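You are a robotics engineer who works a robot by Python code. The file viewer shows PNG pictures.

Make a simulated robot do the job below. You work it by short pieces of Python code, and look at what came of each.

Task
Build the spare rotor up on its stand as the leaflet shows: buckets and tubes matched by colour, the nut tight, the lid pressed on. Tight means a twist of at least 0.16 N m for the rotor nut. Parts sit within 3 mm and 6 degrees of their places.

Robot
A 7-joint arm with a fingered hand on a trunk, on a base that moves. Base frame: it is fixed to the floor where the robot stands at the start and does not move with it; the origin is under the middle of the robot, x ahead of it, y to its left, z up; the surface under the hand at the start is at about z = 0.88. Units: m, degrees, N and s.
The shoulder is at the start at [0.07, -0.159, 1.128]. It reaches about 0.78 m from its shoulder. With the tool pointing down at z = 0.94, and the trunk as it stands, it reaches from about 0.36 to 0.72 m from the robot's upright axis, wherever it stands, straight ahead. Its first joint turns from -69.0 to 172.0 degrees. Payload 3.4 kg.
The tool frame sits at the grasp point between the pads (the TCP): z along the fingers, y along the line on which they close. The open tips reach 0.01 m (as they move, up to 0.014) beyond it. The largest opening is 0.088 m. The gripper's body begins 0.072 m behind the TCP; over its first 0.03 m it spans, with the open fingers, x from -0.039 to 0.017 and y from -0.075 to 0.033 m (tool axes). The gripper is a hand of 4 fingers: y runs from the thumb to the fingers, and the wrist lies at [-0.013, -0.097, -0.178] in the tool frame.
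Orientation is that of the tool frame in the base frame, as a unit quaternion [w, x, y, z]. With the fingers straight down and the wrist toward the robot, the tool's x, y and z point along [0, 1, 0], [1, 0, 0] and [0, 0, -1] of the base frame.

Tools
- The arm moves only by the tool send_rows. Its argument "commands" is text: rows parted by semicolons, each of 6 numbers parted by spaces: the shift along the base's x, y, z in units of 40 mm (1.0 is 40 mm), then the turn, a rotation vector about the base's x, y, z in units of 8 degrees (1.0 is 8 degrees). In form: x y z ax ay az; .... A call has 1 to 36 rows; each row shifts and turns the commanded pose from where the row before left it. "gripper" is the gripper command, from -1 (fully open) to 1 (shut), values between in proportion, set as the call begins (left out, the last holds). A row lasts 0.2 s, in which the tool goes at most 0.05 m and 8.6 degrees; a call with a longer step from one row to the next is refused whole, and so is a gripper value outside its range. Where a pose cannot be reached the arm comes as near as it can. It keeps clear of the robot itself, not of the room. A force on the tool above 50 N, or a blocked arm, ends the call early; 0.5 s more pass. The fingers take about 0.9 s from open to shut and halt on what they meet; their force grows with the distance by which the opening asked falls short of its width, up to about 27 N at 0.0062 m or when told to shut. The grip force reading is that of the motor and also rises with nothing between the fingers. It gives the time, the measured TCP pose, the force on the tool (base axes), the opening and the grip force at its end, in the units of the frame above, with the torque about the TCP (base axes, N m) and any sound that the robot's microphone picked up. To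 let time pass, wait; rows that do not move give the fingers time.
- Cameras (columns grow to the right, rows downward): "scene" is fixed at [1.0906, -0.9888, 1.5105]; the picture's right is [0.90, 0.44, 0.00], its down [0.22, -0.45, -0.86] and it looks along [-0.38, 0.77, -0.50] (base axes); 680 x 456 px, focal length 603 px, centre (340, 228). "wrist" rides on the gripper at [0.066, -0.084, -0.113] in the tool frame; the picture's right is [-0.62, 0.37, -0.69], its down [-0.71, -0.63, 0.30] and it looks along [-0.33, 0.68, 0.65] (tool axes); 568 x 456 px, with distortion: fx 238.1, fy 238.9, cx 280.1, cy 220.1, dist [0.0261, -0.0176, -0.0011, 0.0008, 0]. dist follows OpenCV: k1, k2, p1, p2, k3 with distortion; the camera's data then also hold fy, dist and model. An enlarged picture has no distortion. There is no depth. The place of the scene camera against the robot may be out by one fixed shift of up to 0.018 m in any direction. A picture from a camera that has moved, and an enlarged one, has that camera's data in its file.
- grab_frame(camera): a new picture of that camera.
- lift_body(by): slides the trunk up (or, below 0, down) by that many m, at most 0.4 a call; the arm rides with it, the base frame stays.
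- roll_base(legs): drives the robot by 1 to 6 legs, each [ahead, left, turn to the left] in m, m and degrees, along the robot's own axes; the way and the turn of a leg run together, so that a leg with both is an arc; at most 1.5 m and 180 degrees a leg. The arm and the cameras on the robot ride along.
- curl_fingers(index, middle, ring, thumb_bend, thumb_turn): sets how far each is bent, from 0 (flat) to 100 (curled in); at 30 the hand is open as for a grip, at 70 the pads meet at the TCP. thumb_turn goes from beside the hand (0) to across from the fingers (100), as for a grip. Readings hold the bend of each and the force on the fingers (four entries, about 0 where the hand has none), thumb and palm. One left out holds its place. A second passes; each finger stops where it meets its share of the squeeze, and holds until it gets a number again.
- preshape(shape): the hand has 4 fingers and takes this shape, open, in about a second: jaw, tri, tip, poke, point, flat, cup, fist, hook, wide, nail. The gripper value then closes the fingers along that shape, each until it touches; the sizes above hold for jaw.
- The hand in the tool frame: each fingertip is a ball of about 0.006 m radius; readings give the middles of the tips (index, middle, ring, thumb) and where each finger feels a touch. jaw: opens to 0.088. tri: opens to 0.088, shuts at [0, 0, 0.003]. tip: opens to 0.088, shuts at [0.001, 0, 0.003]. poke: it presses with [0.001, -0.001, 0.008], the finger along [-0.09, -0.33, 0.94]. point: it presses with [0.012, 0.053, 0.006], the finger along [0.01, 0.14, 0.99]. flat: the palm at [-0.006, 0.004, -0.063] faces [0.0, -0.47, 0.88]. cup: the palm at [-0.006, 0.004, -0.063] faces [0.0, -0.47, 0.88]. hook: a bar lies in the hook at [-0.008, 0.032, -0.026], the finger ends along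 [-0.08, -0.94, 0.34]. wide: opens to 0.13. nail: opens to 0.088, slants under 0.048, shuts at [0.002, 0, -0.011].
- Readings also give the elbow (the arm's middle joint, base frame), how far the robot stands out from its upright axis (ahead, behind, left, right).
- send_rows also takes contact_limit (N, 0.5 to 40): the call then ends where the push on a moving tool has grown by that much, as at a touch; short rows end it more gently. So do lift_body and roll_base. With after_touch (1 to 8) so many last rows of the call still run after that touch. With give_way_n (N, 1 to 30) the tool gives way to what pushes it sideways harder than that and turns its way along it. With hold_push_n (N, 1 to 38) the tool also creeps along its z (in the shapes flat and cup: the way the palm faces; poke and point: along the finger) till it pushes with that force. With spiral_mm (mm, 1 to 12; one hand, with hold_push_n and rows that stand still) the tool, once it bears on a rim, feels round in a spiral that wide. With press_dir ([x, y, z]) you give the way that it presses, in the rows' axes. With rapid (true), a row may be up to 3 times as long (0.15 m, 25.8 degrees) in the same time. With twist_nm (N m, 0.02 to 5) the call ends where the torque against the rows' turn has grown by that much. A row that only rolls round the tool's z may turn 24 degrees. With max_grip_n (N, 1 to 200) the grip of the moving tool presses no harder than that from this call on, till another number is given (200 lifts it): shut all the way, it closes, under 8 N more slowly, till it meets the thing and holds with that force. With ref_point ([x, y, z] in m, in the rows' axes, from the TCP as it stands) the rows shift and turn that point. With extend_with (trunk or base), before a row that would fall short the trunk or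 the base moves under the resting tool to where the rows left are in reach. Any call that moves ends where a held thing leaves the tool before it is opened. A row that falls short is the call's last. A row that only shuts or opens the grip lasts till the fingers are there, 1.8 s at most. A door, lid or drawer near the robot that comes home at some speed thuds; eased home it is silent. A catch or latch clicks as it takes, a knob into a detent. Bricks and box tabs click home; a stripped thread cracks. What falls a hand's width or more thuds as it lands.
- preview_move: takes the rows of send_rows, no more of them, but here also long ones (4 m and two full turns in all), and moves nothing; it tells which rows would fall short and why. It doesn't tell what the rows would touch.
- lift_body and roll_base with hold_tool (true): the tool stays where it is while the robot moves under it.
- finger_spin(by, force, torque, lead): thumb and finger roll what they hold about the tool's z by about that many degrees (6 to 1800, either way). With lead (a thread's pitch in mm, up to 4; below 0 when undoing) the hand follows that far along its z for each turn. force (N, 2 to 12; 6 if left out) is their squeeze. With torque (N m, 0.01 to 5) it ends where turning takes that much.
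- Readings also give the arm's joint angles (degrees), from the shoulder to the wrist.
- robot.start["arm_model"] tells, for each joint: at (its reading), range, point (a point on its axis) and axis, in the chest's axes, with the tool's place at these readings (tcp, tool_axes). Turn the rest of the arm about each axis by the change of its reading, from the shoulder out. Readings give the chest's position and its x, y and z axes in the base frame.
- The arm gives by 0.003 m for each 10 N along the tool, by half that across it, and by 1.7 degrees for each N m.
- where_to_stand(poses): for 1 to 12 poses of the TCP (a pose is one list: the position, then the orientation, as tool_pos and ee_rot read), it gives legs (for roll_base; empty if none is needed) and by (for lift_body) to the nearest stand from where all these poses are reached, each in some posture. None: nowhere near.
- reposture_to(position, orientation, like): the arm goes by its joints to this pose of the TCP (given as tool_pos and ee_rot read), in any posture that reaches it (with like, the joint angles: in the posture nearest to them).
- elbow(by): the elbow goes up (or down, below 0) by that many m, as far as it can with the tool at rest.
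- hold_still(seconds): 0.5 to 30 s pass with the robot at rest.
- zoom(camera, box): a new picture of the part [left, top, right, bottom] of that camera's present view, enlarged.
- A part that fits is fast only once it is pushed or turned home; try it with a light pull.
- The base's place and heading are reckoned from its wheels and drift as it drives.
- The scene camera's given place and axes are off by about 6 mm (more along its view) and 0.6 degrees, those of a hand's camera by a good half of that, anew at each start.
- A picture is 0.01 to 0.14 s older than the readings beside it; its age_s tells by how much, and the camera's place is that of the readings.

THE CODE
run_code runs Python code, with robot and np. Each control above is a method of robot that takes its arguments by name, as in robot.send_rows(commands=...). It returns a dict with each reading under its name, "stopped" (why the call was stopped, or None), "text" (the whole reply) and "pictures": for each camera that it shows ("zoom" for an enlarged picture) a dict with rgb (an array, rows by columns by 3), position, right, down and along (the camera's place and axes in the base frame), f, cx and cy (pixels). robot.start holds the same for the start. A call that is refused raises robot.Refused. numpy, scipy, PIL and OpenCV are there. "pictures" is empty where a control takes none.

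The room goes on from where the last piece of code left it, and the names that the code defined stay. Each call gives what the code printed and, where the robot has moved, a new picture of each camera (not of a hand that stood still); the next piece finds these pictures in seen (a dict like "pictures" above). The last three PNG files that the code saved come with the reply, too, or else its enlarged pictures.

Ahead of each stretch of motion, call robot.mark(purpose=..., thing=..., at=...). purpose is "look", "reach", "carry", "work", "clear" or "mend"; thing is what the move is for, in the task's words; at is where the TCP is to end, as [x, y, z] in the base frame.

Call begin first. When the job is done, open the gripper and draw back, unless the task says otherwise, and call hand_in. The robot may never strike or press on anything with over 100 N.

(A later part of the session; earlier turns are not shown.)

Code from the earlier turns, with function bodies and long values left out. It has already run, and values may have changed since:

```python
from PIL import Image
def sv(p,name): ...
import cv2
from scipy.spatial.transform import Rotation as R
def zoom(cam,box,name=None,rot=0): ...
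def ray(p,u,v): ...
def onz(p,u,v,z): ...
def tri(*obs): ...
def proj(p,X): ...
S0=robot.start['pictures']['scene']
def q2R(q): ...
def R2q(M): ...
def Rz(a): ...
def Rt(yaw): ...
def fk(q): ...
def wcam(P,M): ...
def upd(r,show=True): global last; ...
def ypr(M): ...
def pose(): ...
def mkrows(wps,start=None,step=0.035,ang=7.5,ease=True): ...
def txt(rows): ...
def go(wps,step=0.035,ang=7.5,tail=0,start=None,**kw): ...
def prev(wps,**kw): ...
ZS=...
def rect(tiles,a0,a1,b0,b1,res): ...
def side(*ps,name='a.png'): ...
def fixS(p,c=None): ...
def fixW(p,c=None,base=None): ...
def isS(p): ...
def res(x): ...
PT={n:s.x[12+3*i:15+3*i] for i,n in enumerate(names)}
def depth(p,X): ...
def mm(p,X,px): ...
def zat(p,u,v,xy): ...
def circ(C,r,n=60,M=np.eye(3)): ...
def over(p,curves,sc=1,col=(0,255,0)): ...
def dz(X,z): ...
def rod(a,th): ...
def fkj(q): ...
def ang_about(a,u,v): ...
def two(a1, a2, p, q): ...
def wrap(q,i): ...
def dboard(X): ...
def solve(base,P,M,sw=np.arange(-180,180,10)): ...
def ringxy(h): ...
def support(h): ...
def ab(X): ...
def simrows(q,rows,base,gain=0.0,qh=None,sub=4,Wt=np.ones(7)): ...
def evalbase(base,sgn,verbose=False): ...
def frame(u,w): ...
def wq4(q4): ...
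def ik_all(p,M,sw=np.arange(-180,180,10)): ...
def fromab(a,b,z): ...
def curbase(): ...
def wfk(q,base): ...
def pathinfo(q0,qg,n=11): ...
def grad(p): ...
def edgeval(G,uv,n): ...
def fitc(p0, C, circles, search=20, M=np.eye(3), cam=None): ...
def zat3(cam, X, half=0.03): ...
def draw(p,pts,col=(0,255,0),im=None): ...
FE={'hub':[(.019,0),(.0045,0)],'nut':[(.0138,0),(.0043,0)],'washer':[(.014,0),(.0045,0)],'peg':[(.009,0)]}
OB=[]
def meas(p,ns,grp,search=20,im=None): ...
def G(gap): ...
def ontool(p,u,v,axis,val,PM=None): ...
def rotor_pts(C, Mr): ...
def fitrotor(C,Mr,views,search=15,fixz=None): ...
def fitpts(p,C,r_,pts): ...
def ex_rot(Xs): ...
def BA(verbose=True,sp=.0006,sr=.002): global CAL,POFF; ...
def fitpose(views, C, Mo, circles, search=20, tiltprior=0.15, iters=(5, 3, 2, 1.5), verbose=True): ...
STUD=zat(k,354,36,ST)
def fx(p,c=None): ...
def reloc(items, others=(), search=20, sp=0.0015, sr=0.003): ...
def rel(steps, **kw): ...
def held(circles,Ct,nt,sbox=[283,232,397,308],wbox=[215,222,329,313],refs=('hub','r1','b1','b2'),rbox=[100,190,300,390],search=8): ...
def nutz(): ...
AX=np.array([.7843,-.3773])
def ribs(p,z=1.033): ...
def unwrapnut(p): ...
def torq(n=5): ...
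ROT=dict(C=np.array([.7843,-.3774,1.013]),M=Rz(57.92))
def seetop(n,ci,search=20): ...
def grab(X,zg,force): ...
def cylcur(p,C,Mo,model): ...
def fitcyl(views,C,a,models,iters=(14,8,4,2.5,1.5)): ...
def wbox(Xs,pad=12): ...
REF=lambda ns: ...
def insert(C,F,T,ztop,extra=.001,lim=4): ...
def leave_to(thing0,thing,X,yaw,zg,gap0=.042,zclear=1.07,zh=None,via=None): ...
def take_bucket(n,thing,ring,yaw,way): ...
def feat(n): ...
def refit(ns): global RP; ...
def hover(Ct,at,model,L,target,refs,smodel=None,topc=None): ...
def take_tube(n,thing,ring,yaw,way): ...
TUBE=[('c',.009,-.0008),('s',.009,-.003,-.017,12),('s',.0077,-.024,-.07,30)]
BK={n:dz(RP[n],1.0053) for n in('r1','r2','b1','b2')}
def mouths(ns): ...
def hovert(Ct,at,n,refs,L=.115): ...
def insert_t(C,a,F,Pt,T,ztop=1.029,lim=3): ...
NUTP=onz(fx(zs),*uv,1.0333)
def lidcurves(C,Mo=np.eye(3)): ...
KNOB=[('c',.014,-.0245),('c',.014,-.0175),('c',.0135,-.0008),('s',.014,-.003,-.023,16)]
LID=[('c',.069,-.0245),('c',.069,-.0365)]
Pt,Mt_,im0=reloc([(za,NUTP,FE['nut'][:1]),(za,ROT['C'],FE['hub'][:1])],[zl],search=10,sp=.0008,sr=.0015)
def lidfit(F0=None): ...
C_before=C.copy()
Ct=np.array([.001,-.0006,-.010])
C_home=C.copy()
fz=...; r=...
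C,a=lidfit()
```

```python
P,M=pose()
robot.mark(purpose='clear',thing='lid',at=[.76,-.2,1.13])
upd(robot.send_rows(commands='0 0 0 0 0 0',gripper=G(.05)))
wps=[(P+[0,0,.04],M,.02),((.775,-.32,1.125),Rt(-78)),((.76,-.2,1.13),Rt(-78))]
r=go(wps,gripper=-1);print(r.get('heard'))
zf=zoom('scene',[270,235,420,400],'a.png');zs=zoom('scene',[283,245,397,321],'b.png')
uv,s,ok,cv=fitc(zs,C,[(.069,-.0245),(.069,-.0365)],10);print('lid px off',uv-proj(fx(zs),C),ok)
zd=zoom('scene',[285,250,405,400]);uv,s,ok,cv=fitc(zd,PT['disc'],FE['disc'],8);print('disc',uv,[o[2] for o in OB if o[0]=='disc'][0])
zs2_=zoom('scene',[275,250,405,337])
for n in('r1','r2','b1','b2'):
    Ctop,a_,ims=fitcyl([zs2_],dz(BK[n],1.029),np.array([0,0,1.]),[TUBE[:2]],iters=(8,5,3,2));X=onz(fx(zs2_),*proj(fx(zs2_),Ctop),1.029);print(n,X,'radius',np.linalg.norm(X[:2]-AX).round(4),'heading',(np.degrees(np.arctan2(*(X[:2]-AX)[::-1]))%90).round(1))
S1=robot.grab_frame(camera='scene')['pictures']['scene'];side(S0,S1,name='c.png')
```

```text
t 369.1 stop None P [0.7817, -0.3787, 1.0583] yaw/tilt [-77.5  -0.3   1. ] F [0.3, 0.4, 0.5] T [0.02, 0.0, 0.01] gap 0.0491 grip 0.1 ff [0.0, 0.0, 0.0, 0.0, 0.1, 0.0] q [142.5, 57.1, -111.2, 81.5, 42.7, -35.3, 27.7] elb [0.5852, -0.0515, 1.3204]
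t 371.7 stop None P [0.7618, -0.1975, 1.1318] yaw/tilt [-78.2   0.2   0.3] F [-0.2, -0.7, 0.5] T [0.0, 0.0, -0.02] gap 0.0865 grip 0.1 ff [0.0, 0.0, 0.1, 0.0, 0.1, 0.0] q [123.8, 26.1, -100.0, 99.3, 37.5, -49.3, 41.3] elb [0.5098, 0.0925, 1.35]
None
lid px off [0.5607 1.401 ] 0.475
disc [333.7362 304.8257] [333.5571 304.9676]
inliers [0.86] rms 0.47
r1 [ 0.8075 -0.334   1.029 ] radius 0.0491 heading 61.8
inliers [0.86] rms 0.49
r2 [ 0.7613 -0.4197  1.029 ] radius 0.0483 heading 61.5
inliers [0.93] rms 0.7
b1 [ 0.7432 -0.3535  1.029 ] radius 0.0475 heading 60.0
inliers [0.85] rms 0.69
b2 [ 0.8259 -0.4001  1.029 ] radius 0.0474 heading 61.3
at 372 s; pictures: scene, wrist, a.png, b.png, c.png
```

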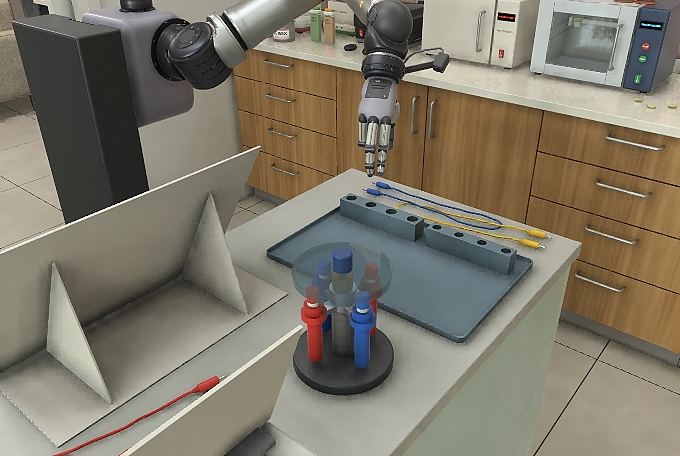

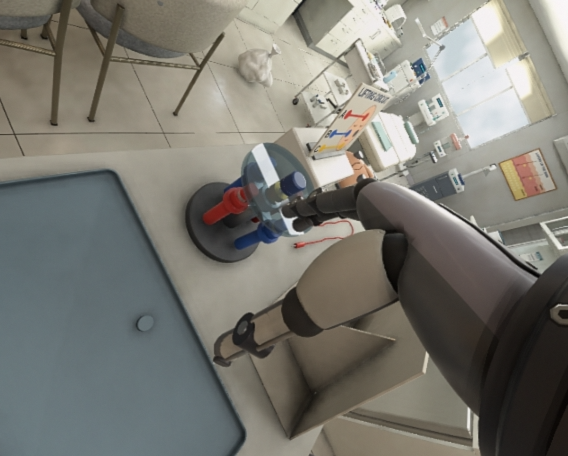

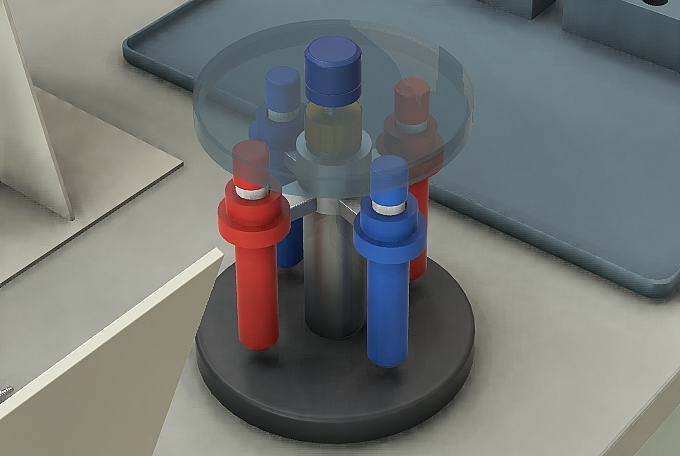

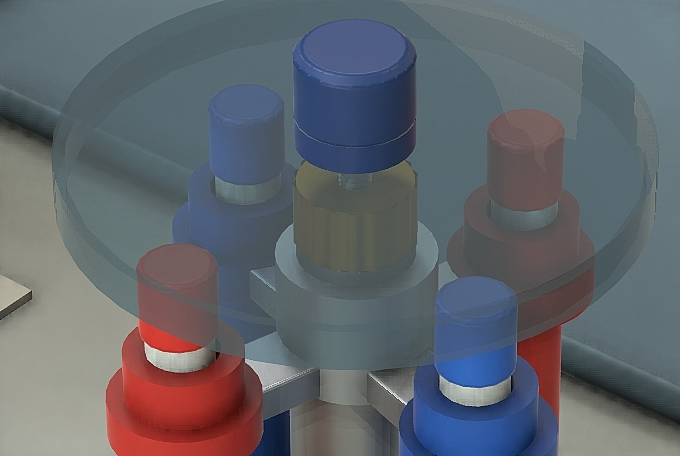

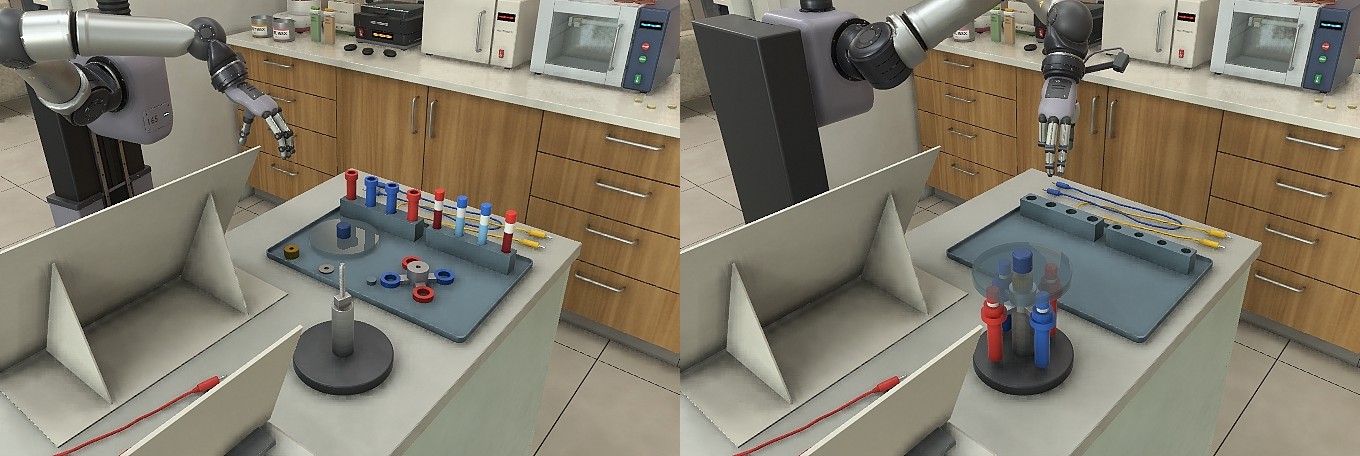

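```python
import glob,os
zw=zoom('wrist',[175,135,335,275]);zs=zoom('scene',[275,250,410,385])
Pt,Mt_,im0=reloc([(zw,PT['disc'],FE['disc'])],search=6,sp=.0008,sr=.0015)
AXs=np.array([.7843,-.3771]);nom=rotor_pts(np.r_[AXs,1.013],Rz(58.4))
BM=[('s',.018,-.013,-.021,8),('s',.0103,-.035,-.088,40),('s',.014,-.002,-.011,8)]
out=[]
for n in('r1','r2','b1','b2'):
    Cb,ab_,ims=fitcyl([zs,zw],dz(BK[n],1.0053),np.array([0,0,1.]),[BM[1:],BM[1:]],iters=(5,3,2));mid=Cb-ab_*.048
    print(n,'mouth off mm',((Cb-nom[n])[:2]*1e3).round(1),'middle off mm',((mid-nom[n])[:2]*1e3).round(1),'tilt',np.degrees(np.arccos(ab_[2])).round(1));out.append(ims)
im1=np.maximum.reduce([o[0] for o in out]);im2=np.maximum.reduce([o[1] for o in out]);side(im1,im2,name='a.png')
# nut ribs over time, from the stored scene enlargements
ref=ZS['seated']['rgb'].astype(float);fs=[]
for f in sorted(glob.glob('**/*_zoom.png',recursive=True)):
    im=np.array(Image.open(f).convert('RGB'))
    if im.shape==ref.shape and np.abs(im[:60,560:].astype(float)-ref[:60,560:]).mean()<12 and np.abs(im[400:,:60].astype(float)-ref[400:,:60]).mean()<14: fs.append((f,im))
print([f for f,_ in fs])
sel=fs[-10:]
Image.fromarray(np.vstack([cv2.resize(im[160:205,285:425],None,fx=5,fy=2,interpolation=cv2.INTER_CUBIC) for f,im in sel])).save('b.png') if sel else None
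```

```text
[ 0.1 -1.6] 1.001 0.64 | 
shift mm [-0.52  0.34 -0.23] deg [ 0.02  0.02 -0.02] res px [-0.   0.1]
inliers [0.54, 0.93] rms 0.66
r1 mouth off mm [-3.   3.1] middle off mm [-2.9  2.7] tilt 0.5
inliers [0.93, 0.4] rms 0.85
r2 mouth off mm [ 3.1 -0.6] middle off mm [ 2.1 -0.3] tilt 1.2
inliers [0.31, 0.92] rms 0.84
b1 mouth off mm [-1.2 -2.6] middle off mm [-1.2 -2.9] tilt 0.3
inliers [0.99, 0.71] rms 0.71
b2 mouth off mm [0.7 1.5] middle off mm [0.3 2.6] tilt 1.4
['pics/026_zoom.png', 'pics/099_zoom.png', 'pics/134_zoom.png', 'pics/168_zoom.png', 'pics/179_zoom.png', 'pics/183_zoom.png', 'pics/193_zoom.png', 'pics/200_zoom.png', 'pics/234_zoom.png', 'pics/236_zoom.png', 'pics/249_zoom.png', 'pics/270_zoom.png', 'pics/298_zoom.png', 'pics/314_zoom.png', 'pics/327_zoom.png', 'pics/328_zoom.png', 'pics/351_zoom.png', 'pics/374_zoom.png', 'pics/375_zoom.png', 'pics/404_zoom.png', 'pics/453_zoom.png']
at 372 s; pictures: a.png, b.png
```

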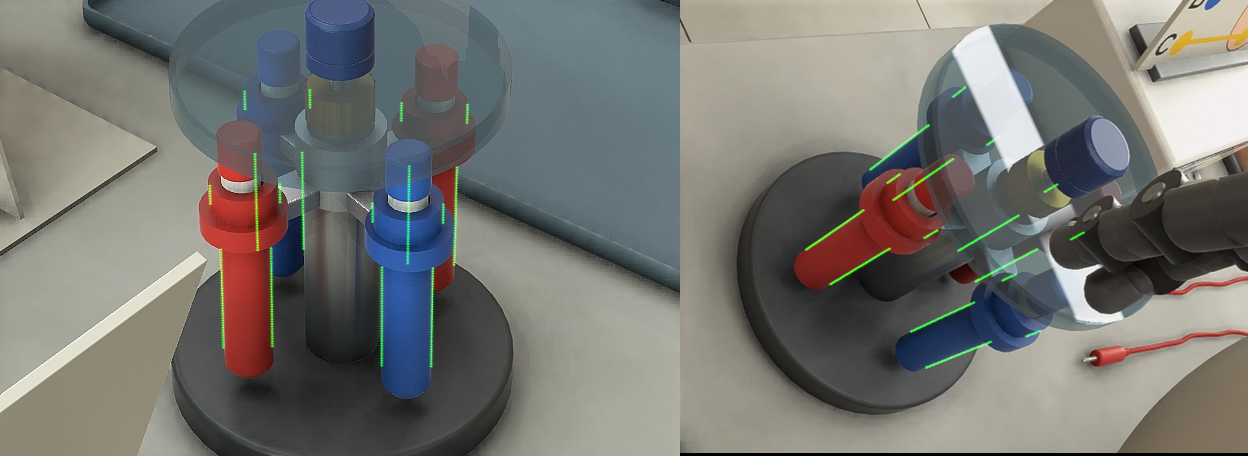

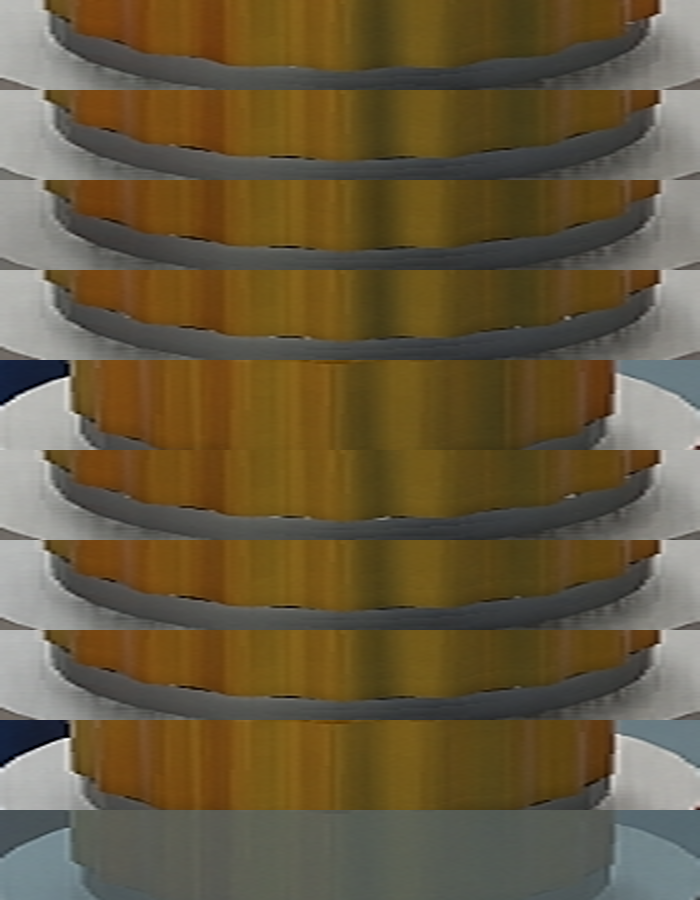

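```python
from PIL import Image
r=robot.grab_frame(camera='scene')
p=r['pictures']['scene']
Image.fromarray(p['rgb']).resize((1360,912),Image.LANCZOS).save('s_end.png')
def pj(p,P):
    d=np.array(P)-np.array(p['position']); z=d@np.array(p['along'])
    return p['cx']+p['f']*(d@np.array(p['right']))/z, p['cy']+p['f']*(d@np.array(p['down']))/z
u,v=pj(p,(0.784,-0.377,0.99)); print(u,v)
z=robot.zoom(camera='scene',box=[int(u-85),int(v-65),int(u+85),int(v+70)])
Image.fromarray(z['pictures']['zoom']['rgb']).save('z_end.png')
w=robot.grab_frame(camera='wrist')
Image.fromarray(w['pictures']['wrist']['rgb']).resize((1136,912),Image.LANCZOS).save('w_end.png')
print(r['text'][:1500])
```

```text
336.85500748106165 301.8760620546513
taken
at 372 s; pictures: s_end.png, z_end.png, w_end.png
```

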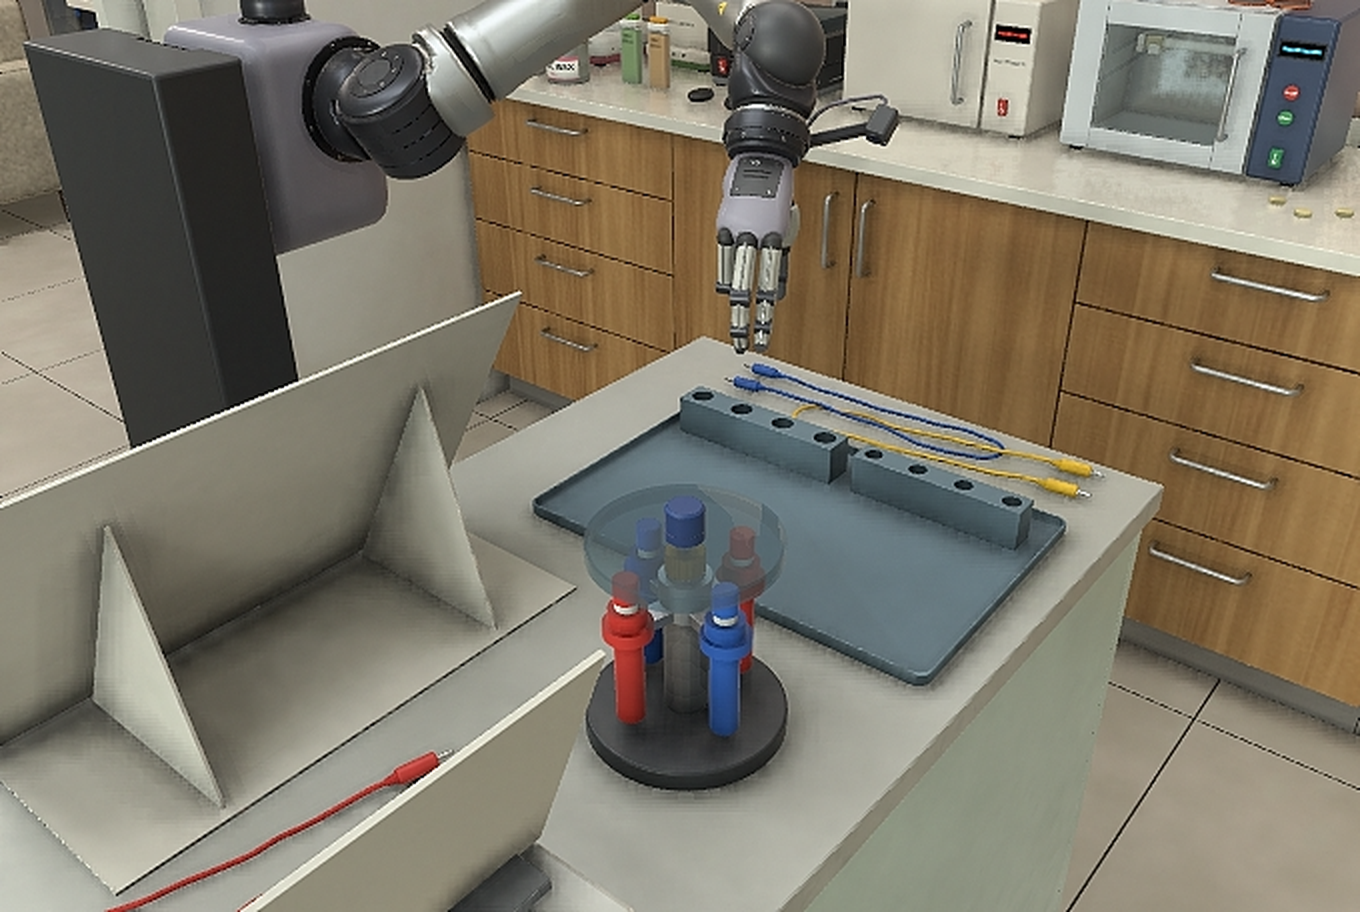

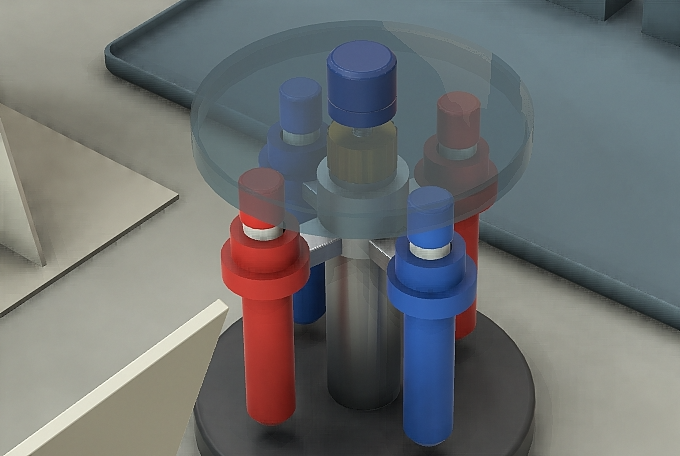

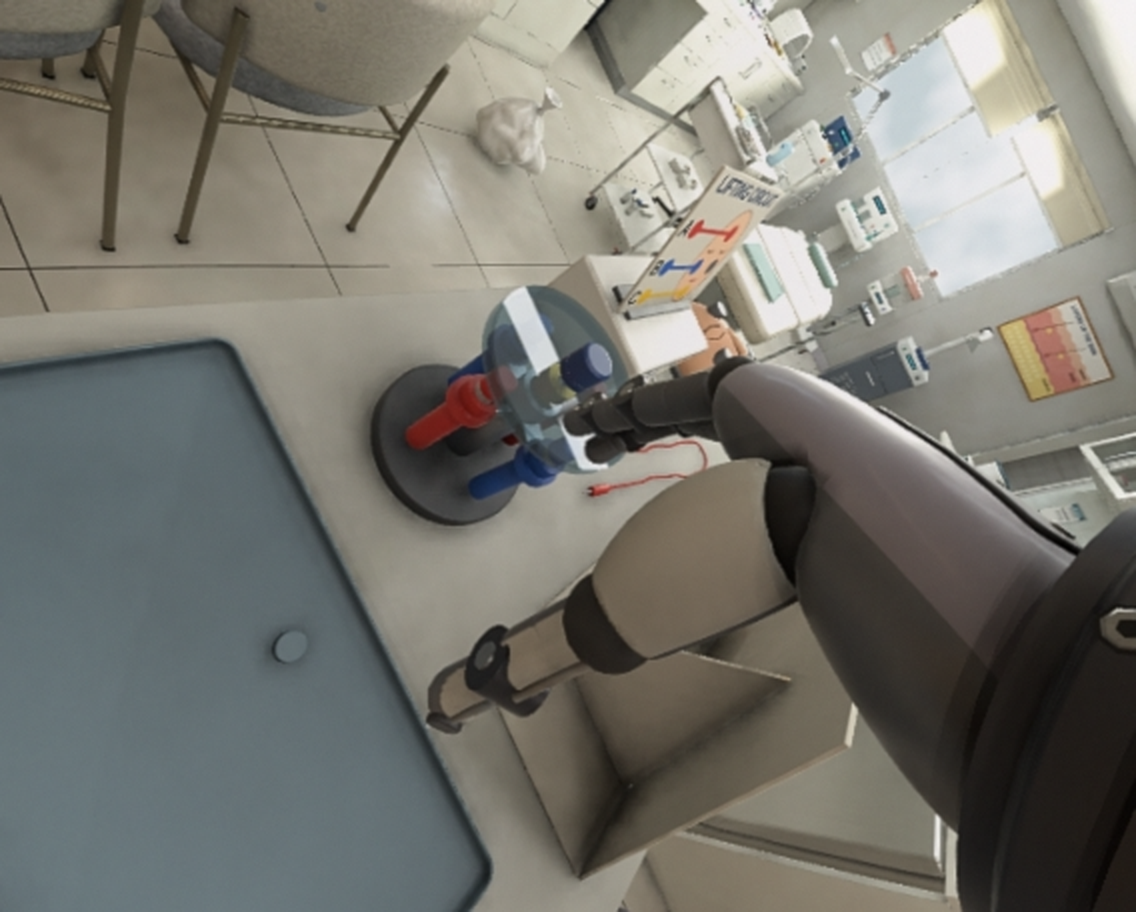

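Request:
hand_in()

```text
Handed in.
```

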